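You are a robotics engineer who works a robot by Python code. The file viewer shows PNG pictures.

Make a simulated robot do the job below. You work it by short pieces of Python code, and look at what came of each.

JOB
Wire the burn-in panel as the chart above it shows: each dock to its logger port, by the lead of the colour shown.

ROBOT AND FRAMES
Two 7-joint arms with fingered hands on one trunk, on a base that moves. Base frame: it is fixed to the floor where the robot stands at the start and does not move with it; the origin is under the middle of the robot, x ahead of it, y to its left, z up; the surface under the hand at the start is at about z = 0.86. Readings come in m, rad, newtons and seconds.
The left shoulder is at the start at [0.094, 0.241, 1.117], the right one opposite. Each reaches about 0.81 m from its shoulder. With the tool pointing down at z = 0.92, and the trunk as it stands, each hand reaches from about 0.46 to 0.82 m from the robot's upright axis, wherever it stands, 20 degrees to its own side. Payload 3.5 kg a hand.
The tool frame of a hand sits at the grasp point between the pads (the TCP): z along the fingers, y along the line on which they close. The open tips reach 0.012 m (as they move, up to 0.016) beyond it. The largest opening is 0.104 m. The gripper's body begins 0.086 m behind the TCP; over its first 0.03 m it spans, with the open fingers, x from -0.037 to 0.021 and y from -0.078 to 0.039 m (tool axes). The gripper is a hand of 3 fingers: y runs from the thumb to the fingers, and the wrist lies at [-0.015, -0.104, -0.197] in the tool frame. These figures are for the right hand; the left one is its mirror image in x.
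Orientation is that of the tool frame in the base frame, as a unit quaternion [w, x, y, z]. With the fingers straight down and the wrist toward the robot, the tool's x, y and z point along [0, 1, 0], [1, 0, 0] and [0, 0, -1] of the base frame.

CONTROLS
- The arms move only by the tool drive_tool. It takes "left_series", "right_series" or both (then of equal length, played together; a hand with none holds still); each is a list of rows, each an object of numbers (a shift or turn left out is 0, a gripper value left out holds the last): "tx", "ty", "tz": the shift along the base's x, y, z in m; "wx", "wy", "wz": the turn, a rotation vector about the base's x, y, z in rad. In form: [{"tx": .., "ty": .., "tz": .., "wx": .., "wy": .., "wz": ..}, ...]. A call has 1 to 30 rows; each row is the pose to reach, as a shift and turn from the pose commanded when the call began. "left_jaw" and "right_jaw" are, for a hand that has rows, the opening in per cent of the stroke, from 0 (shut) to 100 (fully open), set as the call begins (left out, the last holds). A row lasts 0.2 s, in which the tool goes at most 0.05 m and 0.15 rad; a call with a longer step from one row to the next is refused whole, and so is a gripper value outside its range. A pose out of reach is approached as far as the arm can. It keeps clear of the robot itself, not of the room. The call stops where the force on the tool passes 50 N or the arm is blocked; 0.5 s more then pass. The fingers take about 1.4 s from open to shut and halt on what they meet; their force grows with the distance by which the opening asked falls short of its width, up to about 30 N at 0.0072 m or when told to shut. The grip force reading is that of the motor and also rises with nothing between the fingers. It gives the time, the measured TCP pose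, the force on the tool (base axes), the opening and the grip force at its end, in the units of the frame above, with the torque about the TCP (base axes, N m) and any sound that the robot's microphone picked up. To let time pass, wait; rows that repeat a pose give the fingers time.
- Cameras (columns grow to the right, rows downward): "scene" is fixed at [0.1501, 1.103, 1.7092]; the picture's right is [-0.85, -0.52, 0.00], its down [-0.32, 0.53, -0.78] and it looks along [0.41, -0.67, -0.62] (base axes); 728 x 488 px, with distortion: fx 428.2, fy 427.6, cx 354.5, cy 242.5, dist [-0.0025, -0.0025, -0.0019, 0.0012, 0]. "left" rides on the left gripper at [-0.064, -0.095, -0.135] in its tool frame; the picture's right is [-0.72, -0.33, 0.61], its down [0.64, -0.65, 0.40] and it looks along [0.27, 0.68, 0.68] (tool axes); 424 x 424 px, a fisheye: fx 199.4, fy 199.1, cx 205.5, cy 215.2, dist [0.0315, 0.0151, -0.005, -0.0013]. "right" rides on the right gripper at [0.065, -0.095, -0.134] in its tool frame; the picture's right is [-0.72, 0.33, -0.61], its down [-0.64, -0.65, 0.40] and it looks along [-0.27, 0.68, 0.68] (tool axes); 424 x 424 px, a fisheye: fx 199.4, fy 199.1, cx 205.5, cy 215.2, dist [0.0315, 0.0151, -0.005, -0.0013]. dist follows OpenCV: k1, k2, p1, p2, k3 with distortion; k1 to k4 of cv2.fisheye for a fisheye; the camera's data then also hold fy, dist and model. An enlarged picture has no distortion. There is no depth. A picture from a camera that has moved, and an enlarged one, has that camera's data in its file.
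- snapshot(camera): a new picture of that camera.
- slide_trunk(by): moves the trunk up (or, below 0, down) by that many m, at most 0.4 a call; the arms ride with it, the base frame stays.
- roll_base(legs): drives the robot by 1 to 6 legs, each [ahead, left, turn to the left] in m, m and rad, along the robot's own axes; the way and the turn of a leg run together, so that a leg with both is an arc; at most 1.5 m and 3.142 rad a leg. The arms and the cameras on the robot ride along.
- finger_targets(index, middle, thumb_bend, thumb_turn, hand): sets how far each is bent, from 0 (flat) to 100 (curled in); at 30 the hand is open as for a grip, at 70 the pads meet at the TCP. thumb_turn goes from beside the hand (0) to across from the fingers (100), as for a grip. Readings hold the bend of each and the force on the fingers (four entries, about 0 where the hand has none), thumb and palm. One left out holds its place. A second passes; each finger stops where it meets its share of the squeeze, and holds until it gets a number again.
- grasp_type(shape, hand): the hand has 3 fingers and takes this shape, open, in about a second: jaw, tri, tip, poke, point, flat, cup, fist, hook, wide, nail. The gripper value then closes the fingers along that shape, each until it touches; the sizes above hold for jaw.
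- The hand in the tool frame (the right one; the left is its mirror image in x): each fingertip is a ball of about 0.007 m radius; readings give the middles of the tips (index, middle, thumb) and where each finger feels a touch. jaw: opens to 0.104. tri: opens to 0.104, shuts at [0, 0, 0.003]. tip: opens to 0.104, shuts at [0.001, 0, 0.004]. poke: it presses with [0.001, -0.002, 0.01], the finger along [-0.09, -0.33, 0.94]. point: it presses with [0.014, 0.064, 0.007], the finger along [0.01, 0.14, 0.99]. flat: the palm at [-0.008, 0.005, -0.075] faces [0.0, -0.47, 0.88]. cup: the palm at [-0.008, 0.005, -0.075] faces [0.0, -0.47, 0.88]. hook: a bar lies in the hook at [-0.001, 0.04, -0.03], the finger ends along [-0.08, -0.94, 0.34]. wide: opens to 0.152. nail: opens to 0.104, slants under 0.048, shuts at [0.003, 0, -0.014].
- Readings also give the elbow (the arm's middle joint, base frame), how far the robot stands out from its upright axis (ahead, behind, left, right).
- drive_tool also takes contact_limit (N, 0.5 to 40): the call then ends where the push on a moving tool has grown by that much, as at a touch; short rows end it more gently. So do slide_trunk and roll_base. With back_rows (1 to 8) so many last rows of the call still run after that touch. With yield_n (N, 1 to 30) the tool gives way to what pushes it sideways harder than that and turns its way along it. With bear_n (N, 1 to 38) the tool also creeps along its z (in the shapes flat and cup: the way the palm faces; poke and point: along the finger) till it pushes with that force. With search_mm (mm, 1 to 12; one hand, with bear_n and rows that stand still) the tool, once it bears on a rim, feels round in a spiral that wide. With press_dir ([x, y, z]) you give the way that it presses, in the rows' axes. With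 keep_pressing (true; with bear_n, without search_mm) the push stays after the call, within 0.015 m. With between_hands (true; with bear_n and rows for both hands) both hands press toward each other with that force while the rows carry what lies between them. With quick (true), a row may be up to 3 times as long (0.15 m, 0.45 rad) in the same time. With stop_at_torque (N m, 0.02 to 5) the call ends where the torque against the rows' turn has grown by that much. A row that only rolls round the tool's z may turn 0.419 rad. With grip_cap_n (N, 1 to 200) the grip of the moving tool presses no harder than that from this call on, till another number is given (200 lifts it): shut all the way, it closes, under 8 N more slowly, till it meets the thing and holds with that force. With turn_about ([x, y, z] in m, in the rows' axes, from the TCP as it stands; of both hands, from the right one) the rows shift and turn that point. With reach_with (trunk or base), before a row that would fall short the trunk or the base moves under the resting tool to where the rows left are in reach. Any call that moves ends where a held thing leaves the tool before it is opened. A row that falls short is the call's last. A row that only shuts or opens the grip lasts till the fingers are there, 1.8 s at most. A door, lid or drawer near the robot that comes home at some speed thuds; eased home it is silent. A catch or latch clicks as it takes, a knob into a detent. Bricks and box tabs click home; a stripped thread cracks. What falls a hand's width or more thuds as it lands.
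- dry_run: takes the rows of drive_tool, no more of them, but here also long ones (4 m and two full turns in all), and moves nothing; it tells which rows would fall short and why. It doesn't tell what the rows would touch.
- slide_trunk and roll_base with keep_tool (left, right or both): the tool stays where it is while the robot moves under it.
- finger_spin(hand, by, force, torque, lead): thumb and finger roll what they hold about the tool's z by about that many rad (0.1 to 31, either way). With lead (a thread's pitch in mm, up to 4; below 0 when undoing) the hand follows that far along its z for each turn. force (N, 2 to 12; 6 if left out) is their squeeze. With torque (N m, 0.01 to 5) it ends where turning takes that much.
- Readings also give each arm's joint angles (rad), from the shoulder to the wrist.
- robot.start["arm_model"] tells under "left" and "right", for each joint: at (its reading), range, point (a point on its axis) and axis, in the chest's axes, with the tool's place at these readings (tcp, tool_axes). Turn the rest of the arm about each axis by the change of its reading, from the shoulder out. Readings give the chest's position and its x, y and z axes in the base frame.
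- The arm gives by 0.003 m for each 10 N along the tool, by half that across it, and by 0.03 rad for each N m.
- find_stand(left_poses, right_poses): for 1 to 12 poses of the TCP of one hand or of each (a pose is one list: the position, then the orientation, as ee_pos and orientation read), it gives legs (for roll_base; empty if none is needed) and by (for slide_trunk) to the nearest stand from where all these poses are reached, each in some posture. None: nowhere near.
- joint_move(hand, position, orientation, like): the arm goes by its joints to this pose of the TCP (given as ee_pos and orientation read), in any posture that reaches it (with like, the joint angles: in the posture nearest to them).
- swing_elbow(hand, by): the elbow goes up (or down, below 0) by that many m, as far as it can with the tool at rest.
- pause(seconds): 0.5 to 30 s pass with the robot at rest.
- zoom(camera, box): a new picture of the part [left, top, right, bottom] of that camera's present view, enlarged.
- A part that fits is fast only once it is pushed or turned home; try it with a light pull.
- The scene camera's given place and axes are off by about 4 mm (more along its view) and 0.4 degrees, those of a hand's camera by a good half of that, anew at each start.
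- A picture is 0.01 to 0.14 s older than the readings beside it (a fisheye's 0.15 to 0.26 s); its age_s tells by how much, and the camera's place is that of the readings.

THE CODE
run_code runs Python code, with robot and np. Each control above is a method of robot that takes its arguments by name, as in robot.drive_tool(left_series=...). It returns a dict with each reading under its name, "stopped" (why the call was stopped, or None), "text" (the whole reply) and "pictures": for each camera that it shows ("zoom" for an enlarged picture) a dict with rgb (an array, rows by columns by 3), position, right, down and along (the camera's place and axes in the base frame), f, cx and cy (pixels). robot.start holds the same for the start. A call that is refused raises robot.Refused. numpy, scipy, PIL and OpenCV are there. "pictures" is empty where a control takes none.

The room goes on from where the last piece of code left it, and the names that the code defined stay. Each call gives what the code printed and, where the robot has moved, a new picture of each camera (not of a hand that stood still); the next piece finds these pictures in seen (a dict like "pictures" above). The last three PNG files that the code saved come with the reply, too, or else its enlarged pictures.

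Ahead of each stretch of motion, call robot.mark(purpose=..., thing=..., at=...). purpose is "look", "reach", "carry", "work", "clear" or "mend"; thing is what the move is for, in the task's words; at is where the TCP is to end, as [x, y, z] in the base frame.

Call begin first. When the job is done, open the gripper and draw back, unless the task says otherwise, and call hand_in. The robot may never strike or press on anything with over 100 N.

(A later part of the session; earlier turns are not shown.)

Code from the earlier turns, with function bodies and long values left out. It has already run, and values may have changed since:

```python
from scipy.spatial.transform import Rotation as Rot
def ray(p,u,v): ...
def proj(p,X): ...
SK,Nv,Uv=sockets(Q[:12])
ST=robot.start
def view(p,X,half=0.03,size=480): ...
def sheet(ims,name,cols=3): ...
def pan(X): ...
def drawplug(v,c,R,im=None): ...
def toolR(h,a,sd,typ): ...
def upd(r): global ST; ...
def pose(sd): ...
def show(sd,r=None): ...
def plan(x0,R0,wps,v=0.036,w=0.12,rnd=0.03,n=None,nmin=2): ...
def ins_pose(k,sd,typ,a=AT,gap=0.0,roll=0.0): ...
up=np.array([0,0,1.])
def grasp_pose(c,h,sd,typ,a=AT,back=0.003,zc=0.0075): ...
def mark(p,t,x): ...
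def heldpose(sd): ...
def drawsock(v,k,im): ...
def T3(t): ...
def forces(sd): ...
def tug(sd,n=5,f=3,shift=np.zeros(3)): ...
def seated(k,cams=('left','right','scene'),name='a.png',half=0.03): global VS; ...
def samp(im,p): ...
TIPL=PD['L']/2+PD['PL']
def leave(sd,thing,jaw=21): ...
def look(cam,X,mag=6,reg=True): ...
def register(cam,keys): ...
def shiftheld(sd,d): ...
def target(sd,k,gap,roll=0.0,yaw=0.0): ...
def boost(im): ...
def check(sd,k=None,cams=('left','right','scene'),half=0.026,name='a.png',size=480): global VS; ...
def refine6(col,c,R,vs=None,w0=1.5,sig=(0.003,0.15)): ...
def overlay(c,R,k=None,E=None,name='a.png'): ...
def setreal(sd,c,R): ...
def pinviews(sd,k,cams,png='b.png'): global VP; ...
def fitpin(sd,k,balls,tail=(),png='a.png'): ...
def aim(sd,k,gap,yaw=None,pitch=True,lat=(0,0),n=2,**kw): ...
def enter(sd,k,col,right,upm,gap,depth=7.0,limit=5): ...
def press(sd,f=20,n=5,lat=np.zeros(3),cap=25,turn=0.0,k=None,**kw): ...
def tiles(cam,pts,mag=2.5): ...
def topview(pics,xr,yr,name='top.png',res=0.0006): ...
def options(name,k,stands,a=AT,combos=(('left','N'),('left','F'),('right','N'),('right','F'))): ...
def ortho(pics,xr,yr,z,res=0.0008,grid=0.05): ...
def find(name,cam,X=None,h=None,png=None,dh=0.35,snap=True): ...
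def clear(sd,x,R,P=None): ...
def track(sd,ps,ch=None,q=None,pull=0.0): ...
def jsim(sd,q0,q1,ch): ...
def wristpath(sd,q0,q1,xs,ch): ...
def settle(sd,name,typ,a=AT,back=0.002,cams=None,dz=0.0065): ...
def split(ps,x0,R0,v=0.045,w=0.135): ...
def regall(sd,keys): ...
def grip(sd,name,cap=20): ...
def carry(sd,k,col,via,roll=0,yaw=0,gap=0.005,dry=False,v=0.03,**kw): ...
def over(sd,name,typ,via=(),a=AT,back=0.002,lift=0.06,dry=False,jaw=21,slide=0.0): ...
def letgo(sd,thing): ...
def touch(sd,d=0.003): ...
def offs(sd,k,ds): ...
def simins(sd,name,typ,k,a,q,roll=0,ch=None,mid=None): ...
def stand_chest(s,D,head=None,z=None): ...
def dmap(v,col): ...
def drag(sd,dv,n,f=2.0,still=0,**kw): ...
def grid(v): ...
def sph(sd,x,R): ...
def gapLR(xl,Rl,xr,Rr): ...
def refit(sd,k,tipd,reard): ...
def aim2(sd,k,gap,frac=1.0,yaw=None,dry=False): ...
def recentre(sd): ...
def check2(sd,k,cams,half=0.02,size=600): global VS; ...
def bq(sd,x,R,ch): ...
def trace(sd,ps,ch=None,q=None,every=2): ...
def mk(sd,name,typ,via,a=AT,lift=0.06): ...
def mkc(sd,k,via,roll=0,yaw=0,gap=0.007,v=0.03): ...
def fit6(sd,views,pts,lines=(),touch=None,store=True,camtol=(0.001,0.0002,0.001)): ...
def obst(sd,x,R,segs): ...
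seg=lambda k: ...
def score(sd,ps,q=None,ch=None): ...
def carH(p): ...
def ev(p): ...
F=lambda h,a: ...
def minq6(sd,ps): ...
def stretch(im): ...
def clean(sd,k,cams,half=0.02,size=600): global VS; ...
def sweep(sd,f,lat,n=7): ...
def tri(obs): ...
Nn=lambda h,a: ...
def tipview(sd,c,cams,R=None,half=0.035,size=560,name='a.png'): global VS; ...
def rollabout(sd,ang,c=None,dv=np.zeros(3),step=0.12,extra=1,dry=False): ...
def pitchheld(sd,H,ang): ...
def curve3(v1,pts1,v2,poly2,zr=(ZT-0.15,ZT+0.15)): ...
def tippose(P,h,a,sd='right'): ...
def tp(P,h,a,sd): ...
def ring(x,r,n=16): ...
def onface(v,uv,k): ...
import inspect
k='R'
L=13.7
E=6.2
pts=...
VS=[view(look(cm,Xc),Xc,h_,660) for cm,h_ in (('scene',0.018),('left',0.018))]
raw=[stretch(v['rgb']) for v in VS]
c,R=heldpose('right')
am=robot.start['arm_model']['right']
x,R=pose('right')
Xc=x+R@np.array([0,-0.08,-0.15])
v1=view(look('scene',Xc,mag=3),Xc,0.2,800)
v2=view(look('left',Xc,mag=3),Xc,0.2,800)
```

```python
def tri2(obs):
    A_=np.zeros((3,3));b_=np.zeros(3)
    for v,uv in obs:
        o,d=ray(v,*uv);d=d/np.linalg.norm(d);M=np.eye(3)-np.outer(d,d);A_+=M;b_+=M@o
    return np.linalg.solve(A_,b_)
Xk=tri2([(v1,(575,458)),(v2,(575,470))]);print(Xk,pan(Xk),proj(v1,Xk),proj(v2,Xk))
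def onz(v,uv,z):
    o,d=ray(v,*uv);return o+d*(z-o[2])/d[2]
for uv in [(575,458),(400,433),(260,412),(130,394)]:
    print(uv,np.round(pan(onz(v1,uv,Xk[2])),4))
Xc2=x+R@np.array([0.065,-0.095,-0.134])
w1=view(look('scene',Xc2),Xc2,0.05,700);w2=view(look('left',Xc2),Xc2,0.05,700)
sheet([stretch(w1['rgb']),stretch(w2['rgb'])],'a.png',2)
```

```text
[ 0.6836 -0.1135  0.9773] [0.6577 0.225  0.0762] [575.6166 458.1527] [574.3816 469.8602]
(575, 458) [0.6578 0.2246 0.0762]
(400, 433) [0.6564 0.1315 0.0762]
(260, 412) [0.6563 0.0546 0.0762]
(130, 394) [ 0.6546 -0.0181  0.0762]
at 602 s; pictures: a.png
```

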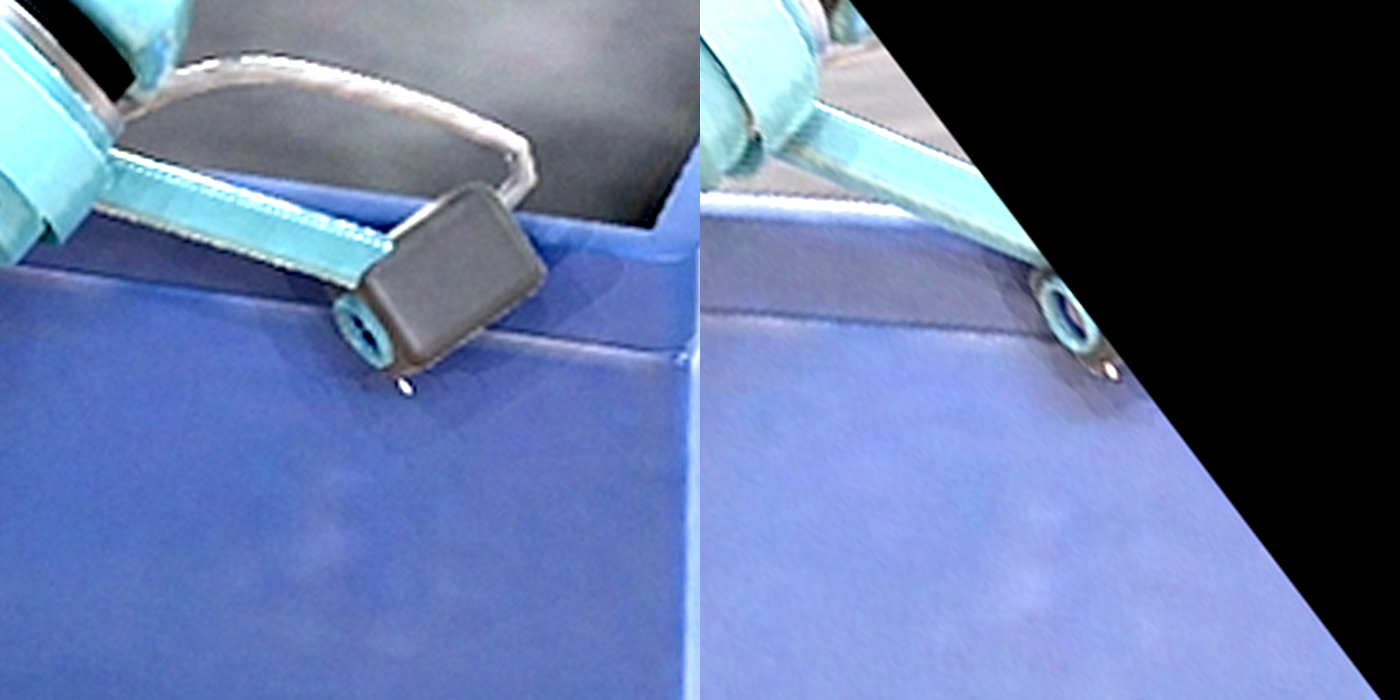

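```python
x,R=pose('right');c,Rp=heldpose('right');tip=c+Rp[:,0]*TIPL
w=-Nv*np.radians(8);dR=Rot.from_rotvec(w).as_matrix()
camp=x+R@np.array([0.065,-0.095,-0.134]);print(np.round(pan(tip+dR@(camp-tip)),3))
sh=tip+dR@(x-tip)-x+up*0.001
rw=[dict(T3(sh*f),wx=float(w[0]*f),wy=float(w[1]*f),wz=float(w[2]*f)) for f in (0.6,1,1)]
print(robot.dry_run(right_series=rw)['text'][:150])
mark('mend','ease the hand camera off the cart, brown plug before REF',x+sh)
upd(robot.drive_tool(right_series=rw));show('right');forces('right');print(ST['right_wrist_torque'])
clean('right','R',('right','scene','left'),half=0.03,size=660)
for nm,X in [('sq TR',SK[k]+Uv*0.011+up*0.011),('sq BR',SK[k]+Uv*0.011-up*0.011),('blk BR',SK[k]+Uv*0.0185-up*0.015)]:
    print(nm,proj(VS[0],X).round())
```

```text
[0.628 0.18  0.074]
every row is in reach
right fingertips at the last pose, as now bent (base frame): [[0.834, 0.048, 0.9], [0.803, 0.035, 0.954], [0.84, 0.028, 0.905]]
right t 602.8 stop: None | tcp [0.835  0.0392 0.9038] pan [0.5339 0.0492 0.0027] F [0.2, 0.0, 0.2] w 0.0094 grip 10.8 
   q [1.016, 0.621, -1.234, 1.203, 1.527, -0.597, -1.639] elbow [0.5217, -0.2284, 1.1498]
   force right 0.0 out -0.2 up 0.2 [9.2, 0.0, 0.1, 0.0, 9.1, 0.0] [0.001, 0.0114, 0.004] [0.002, -0.0126, 0.0024]
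[0.01, 0.0, -0.05]
   pin tip: right -0.6, gap 1.8, up -0.4 mm; axis right -0.1 up -0.4 deg
   model tip [array([373., 302.]), array([254., 313.]), array([257., 316.])] socket [array([389., 293.]), array([239., 301.]), array([244., 306.])]
sq TR [496. 207.]
sq BR [488. 426.]
blk BR [558. 485.]
at 603 s; pictures: scene, right, a.png
```

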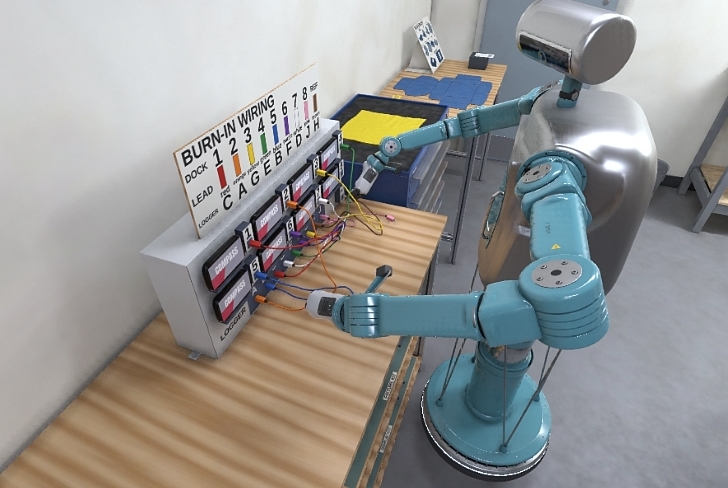

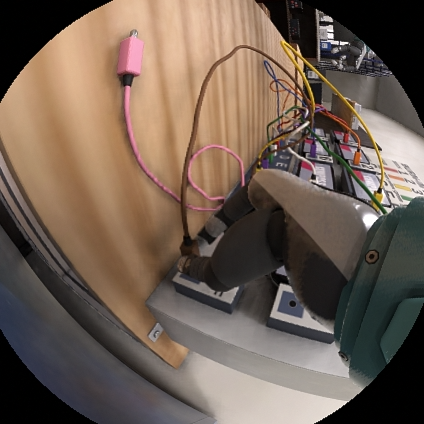

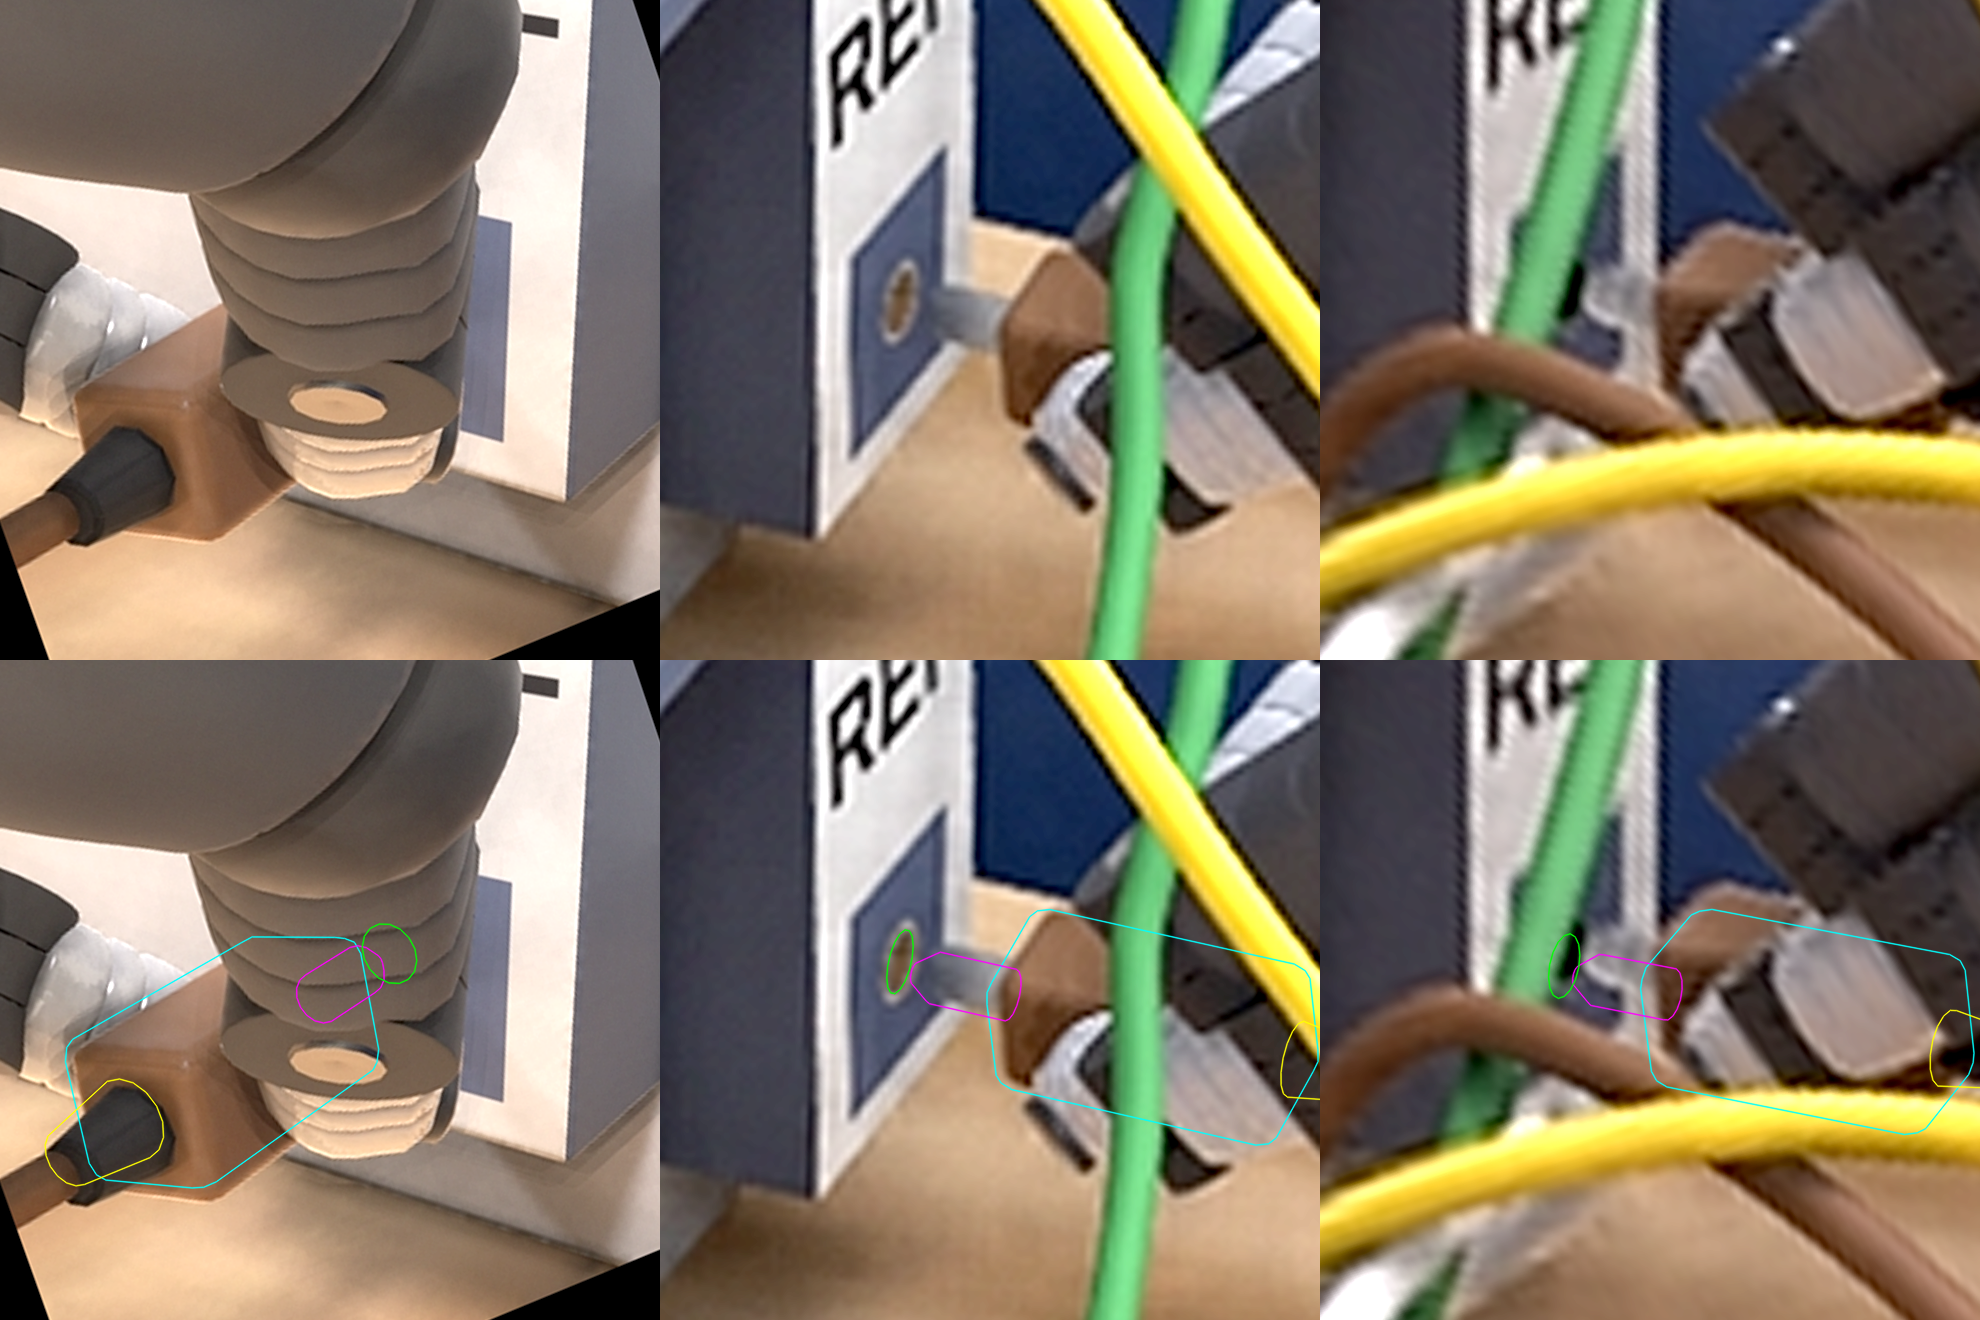

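```python
co=np.array([14,15])
pts=[(0,(-L,E,E),np.array((79,392))-co),(0,(-L,-E,E),np.array((190,398))-co),(0,(-L,-E,-E),np.array((215,536))-co),(0,(-21.5,0,0),np.array((64,519))-co),
     (1,(23.5,0,0),(268,305)),(1,(L,E,E),(344,320)),(1,(L,E,-E),(351,416)),(1,(L,-E,E),(397,253)),(2,(23.5,0,0),(265-3,288+10))]
c_,R_=fit6('right',VS,pts,store=False,camtol=(0.0005,0.0002,0.001))
t=c_+R_[:,0]*TIPL-SK[k];print(t@Uv*1e3,-t@Nv*1e3,t[2]*1e3,np.degrees(R_[:,0]@Uv),np.degrees(R_[2,0]))
sheet([drawsock(v,k,drawplug(v,c_,R_,stretch(v['rgb']))) for v in VS],'a.png',3)
```

```text
res [-3.  -0.6 -0.8  1.2 -0.1  2.9  3.1 -2.6  1.3  0.1 -1.1  0.6 -0.8  2.  -0.5 -4.1  0.4  0.3] cam [ 0.6 -0.1  0.6 -0.1 -0.  -0.1  1.   0.4  0.6]
roll -10.1 deg (left side up +)
0.0509566566733979 3.206070638354384 0.5018305733350825 0.869189541824303 0.6843224656981124
at 603 s; pictures: a.png
```

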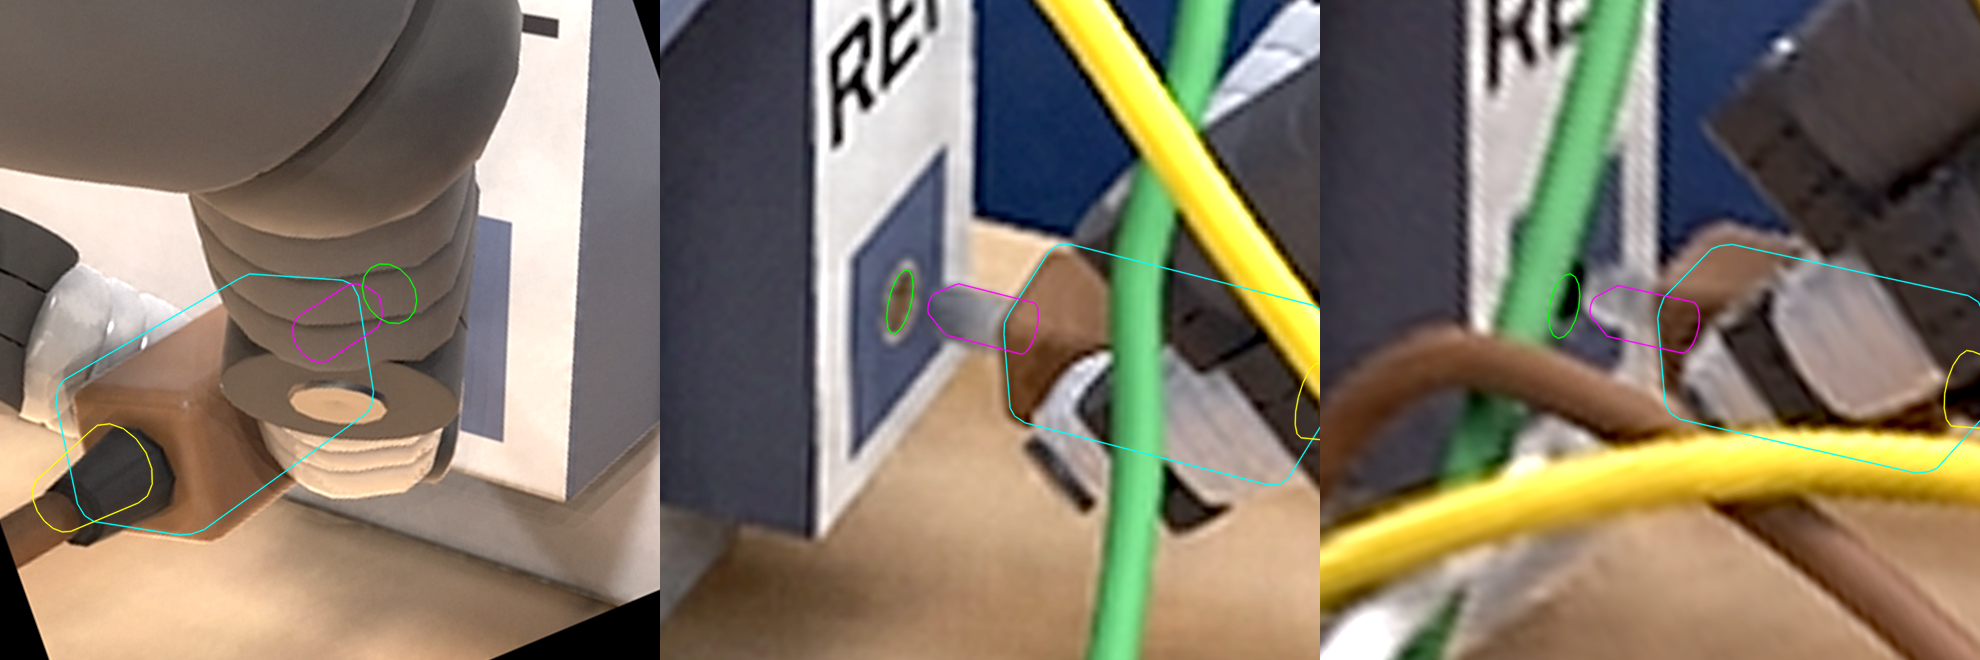

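```python
c_,R_=fit6('right',VS,pts,store=True,camtol=(0.0005,0.0002,0.001))
d_=enter('right','R','brown',0.1,0.3,3.2,depth=6)
print(ST['right_wrist_torque'])
clean('right','R',('right','scene','left'),half=0.03,size=660)
```

```text
res [-3.  -0.6 -0.8  1.2 -0.1  2.9  3.1 -2.6  1.3  0.1 -1.1  0.6 -0.8  2.  -0.5 -4.1  0.4  0.3] cam [ 0.6 -0.1  0.6 -0.1 -0.  -0.1  1.   0.4  0.6]
roll -10.1 deg (left side up +)
held [ 0.0013 -0.0005  0.0022]
right t 604.1 stop: None | tcp [0.842  0.0392 0.9034] pan [0.5351 0.0423 0.0023] F [-3.9, -3.0, 0.9] w 0.0094 grip 23.2 
   q [1.023, 0.593, -1.218, 1.147, 1.559, -0.611, -1.688] elbow [0.5247, -0.2207, 1.1484]
   force right 2.3 out 4.4 up 0.9 [14.0, 0.0, 0.1, 0.1, 16.1, 0.0] [0.0043, 0.0098, 0.0042] [0.0014, -0.0113, 0.0031]
   depth by the arm 3.7 mm
[-0.01, -0.02, -0.04]
   pin tip: right 1.3, gap -3.7, up 0.1 mm; axis right 0.9 up 0.7 deg
   model tip [array([374., 301.]), array([255., 311.]), array([258., 314.])] socket [array([341., 313.]), array([286., 327.]), array([287., 327.])]
at 604 s; pictures: scene, right, a.png
```

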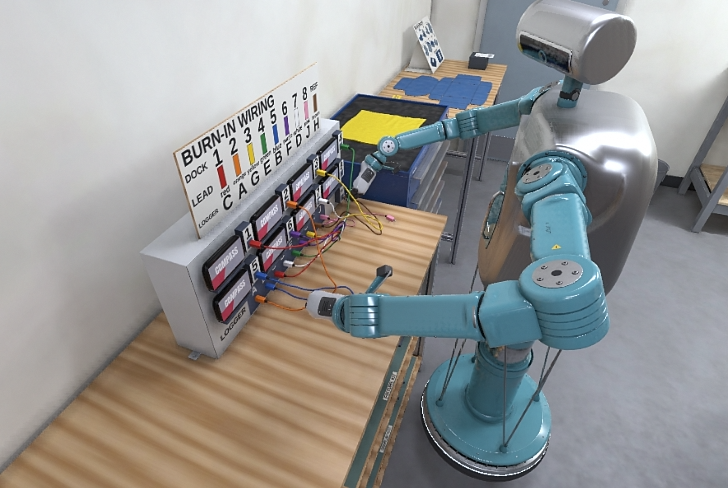

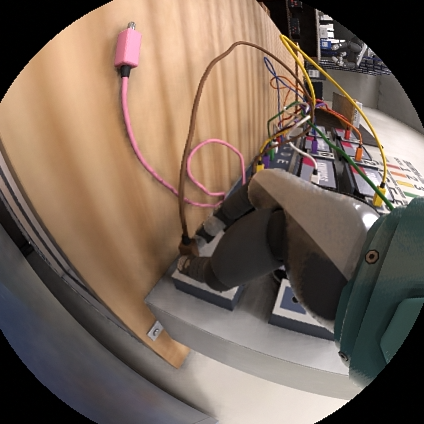

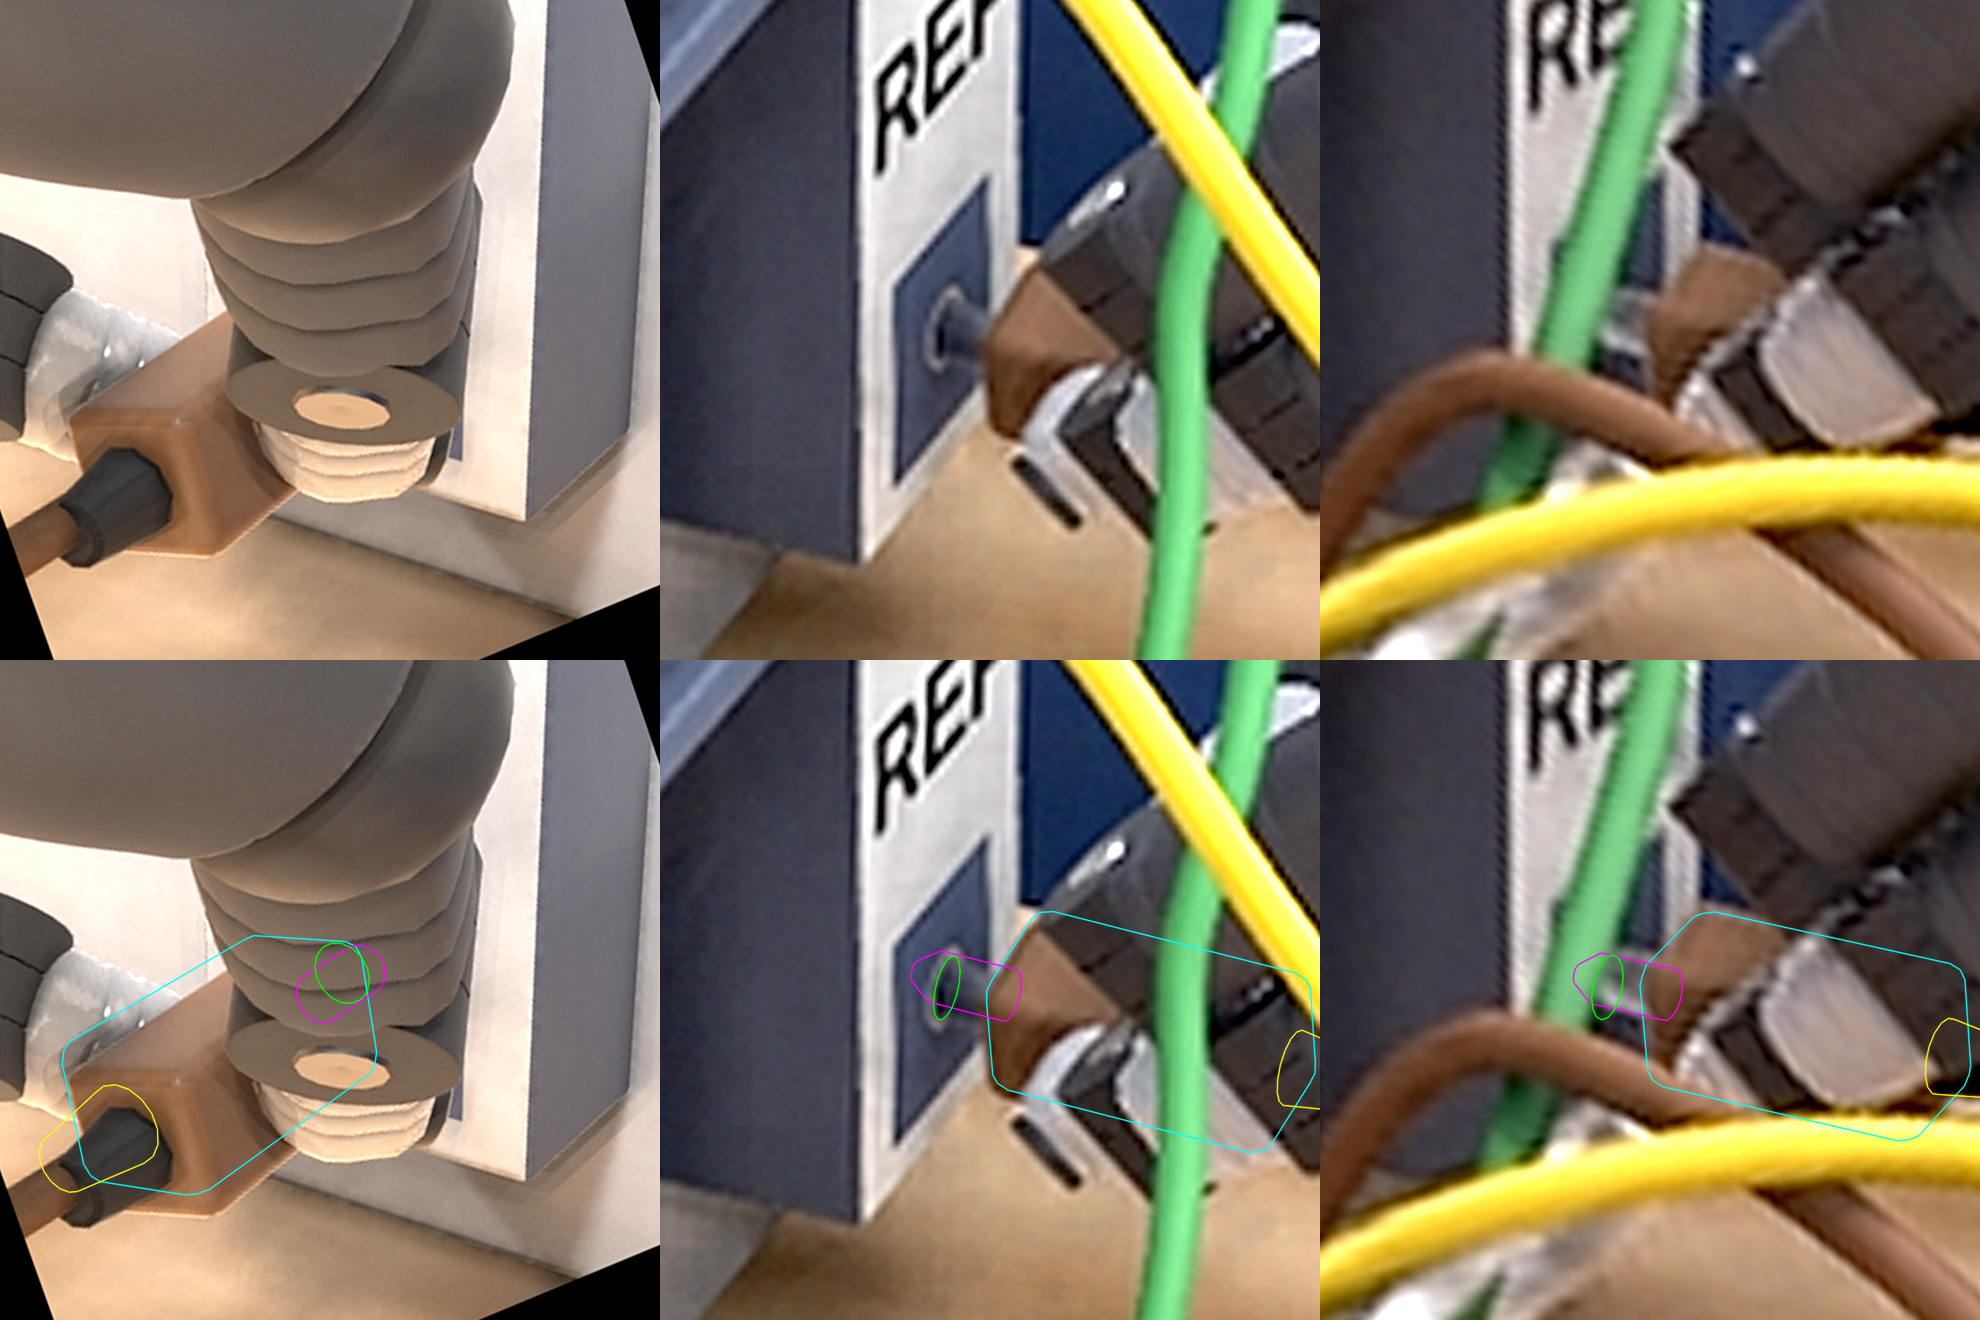

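```python
ok=press('right',19,n=6,lat=Uv*0.0005+up*0.0004);print(ok,ST['right_wrist_torque'])
clean('right','R',('right','scene','left'),half=0.03,size=660)
```

```text
right t 606.1 stop: None | tcp [0.8499 0.0405 0.9042] pan [0.5352 0.0343 0.0031] F [-11.7, -2.0, 1.8] w 0.0084 grip 25.0 
   q [1.031, 0.56, -1.203, 1.08, 1.592, -0.637, -1.742] elbow [0.5327, -0.2105, 1.1495]
   ! heard: snap
   force right -0.1 out 11.9 up 1.8 [24.4, 0.1, 0.0, 0.1, 25.5, 0.1] [0.0004, 0.0104, 0.004] [0.0024, -0.0113, 0.0029]
   went 8.0 mm
True [-0.05, 0.03, -0.01]
   pin tip: right 1.3, gap -11.7, up 0.7 mm; axis right 0.7 up 0.2 deg
   model tip [array([374., 302.]), array([255., 311.]), array([259., 314.])] socket [array([294., 350.]), array([367., 353.]), array([364., 350.])]
at 606 s; pictures: scene, right, a.png
```

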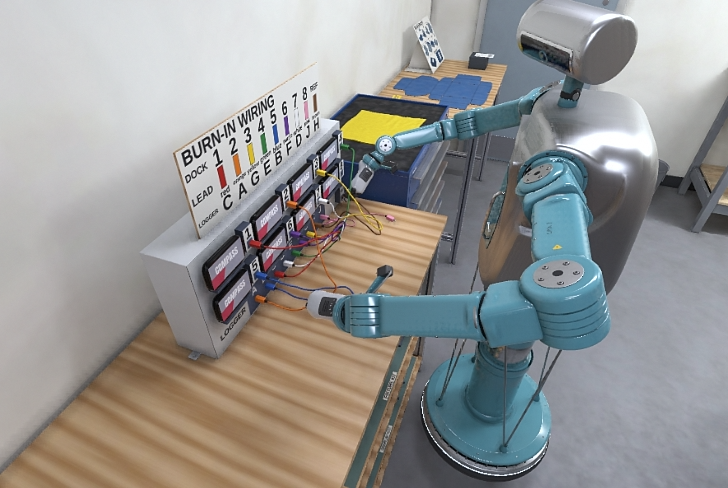

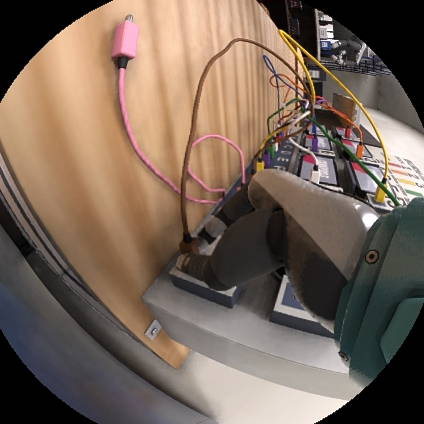

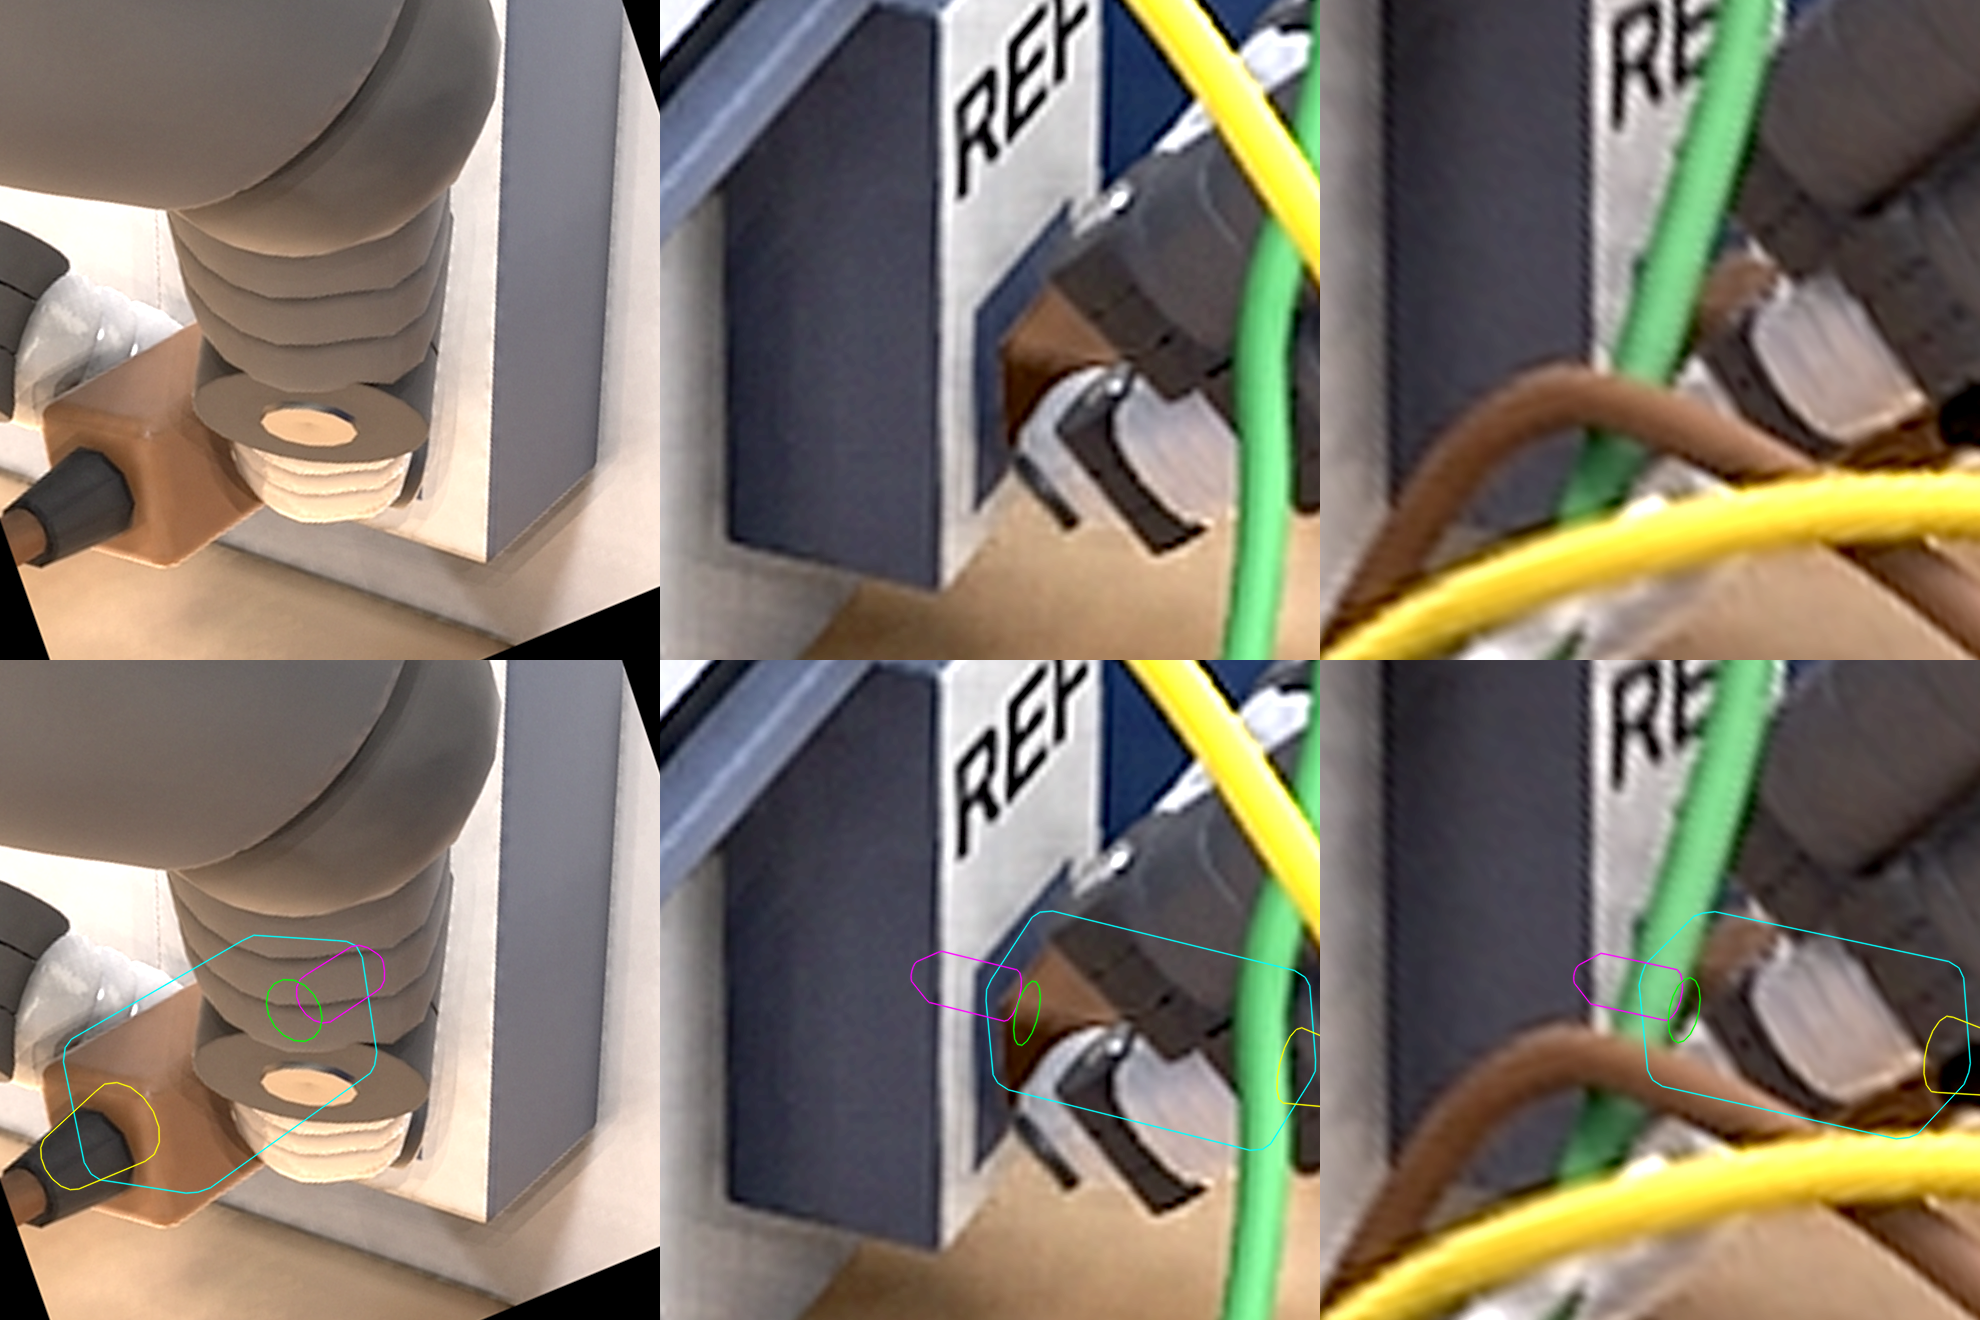

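```python
r_=tug('right',n=4,f=2.5)
seated('R',('right','scene','left'))
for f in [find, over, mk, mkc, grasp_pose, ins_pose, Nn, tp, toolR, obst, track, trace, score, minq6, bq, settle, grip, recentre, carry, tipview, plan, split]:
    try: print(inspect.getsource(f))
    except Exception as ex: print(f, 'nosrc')
```

```text
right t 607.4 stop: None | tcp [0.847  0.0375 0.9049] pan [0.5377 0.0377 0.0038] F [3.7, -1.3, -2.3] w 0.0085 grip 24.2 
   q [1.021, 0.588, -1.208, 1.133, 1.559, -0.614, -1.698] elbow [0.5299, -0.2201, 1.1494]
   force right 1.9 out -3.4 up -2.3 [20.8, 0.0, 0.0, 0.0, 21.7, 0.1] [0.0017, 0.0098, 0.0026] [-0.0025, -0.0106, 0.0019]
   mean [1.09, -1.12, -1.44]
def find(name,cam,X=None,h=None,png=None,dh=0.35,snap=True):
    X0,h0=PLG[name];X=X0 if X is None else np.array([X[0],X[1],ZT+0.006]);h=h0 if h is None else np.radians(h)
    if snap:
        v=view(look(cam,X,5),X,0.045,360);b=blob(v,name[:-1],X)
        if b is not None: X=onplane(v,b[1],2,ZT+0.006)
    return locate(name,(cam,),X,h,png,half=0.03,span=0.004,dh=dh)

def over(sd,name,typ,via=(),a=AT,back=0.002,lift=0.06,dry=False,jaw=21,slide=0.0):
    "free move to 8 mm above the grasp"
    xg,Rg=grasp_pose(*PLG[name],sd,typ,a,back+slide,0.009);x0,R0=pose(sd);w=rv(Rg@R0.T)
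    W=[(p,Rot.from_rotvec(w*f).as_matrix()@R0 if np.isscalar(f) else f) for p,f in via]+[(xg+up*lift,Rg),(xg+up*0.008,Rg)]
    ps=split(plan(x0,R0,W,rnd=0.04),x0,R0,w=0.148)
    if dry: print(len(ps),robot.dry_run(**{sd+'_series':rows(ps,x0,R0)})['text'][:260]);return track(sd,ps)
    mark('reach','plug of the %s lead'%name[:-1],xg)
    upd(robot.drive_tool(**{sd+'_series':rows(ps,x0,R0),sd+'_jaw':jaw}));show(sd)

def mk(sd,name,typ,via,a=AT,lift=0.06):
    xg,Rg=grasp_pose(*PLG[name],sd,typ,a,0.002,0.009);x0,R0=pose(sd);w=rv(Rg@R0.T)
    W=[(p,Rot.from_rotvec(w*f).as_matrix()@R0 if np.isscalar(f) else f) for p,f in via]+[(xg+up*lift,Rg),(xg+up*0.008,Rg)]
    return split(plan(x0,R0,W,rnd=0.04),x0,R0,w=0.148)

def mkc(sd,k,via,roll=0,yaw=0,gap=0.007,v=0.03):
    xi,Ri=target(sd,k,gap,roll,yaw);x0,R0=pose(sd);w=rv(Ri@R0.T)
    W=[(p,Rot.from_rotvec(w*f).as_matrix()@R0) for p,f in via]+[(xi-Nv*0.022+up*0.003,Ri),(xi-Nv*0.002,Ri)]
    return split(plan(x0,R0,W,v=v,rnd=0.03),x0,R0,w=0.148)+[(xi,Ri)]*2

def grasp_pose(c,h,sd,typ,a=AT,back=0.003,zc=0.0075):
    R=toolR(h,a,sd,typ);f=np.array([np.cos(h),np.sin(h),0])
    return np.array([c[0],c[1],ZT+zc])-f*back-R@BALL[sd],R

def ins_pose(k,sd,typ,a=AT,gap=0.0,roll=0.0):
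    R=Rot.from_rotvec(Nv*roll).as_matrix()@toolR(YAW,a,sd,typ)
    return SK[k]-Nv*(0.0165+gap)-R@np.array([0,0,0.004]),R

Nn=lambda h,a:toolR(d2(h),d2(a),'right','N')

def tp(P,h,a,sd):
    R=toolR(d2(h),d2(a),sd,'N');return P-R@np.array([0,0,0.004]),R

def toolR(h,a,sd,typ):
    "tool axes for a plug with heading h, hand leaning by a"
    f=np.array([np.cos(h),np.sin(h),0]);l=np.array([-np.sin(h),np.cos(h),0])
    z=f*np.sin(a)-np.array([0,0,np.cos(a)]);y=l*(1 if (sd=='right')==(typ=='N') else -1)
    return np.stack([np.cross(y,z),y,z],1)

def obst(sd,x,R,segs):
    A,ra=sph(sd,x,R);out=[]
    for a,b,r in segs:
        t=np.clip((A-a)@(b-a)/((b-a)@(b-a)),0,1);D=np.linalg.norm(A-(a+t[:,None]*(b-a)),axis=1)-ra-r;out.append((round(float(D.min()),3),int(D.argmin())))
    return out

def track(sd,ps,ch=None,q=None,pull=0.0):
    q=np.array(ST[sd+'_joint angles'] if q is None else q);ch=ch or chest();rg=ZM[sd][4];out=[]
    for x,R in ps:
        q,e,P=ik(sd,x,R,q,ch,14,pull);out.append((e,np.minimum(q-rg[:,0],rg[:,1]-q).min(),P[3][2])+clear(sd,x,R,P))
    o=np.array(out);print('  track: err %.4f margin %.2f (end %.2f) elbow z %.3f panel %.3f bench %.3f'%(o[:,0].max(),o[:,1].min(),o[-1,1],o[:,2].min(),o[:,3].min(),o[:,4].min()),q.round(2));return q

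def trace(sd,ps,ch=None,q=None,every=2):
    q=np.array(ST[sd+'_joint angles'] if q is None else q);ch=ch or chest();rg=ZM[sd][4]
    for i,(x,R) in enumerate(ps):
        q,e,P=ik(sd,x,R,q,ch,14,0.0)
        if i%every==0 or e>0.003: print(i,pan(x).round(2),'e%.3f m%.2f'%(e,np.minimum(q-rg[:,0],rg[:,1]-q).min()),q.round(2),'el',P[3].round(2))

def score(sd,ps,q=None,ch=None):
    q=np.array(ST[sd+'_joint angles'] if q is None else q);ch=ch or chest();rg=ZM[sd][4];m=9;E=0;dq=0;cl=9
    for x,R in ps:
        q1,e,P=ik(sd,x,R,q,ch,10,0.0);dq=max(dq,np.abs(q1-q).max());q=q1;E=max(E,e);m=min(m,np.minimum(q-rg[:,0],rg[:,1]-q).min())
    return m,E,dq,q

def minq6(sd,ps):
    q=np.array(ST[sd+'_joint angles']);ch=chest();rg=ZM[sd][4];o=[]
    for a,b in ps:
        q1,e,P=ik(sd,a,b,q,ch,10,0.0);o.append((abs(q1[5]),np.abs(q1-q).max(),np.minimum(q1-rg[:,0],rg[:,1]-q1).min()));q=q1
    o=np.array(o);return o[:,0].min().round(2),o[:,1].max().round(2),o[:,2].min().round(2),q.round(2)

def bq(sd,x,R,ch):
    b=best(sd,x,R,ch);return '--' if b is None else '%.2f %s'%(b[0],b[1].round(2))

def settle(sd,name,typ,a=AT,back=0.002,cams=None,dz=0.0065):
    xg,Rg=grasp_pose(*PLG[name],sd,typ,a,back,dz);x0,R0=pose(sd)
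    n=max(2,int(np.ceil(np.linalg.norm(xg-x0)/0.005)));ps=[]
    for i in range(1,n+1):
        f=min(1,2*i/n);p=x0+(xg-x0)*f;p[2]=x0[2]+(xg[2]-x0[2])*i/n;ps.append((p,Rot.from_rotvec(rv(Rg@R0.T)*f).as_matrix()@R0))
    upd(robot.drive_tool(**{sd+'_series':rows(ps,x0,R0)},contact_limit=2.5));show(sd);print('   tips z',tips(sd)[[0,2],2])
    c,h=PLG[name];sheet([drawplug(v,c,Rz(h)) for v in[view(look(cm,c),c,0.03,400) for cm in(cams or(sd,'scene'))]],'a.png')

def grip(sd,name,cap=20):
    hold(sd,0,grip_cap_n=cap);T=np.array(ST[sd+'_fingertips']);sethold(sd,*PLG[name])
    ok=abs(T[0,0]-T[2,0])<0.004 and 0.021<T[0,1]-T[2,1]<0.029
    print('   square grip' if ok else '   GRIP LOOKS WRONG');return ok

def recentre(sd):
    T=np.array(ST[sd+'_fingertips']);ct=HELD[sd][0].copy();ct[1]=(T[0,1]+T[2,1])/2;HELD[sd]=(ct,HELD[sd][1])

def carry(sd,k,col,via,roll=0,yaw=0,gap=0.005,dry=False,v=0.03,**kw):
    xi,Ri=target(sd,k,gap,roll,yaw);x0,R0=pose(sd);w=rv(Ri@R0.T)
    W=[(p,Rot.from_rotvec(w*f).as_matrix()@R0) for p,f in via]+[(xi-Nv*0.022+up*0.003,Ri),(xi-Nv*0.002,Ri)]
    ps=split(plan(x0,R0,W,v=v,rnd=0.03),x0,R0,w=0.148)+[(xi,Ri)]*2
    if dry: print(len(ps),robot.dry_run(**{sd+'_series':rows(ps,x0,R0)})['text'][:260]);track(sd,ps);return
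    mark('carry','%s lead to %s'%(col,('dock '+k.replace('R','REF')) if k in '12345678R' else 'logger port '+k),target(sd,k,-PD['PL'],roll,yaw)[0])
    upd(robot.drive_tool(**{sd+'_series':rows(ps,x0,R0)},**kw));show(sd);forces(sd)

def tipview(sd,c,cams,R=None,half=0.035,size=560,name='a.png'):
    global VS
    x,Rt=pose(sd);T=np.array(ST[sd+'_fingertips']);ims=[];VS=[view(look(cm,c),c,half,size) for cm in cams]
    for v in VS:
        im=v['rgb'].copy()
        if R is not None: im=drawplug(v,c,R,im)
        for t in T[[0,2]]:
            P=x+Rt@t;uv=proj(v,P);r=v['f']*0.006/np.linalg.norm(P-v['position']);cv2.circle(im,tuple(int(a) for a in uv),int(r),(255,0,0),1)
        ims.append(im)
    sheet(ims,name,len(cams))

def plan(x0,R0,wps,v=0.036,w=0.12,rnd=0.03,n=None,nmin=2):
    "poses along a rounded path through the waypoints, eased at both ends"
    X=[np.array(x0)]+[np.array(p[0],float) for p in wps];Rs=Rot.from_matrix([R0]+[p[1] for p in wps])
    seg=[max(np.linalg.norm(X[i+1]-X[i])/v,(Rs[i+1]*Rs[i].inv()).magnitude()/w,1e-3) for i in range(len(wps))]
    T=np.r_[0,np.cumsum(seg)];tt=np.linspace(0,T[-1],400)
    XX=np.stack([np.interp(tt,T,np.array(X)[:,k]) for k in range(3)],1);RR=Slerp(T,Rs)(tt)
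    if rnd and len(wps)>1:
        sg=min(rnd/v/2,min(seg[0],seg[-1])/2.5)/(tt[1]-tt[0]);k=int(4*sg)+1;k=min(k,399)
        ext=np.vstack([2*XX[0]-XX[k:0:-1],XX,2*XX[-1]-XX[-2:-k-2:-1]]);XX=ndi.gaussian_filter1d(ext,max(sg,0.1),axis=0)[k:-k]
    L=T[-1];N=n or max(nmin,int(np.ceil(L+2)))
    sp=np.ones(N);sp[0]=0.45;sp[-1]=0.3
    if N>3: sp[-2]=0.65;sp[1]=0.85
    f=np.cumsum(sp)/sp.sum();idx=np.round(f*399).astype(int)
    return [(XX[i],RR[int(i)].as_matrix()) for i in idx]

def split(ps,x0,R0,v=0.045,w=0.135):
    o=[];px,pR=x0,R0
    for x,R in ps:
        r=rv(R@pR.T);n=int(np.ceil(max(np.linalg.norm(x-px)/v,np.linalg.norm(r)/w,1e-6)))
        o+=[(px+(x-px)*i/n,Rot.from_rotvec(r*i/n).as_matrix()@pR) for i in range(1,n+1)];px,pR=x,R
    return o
at 607 s; pictures: scene, right, a.png
```

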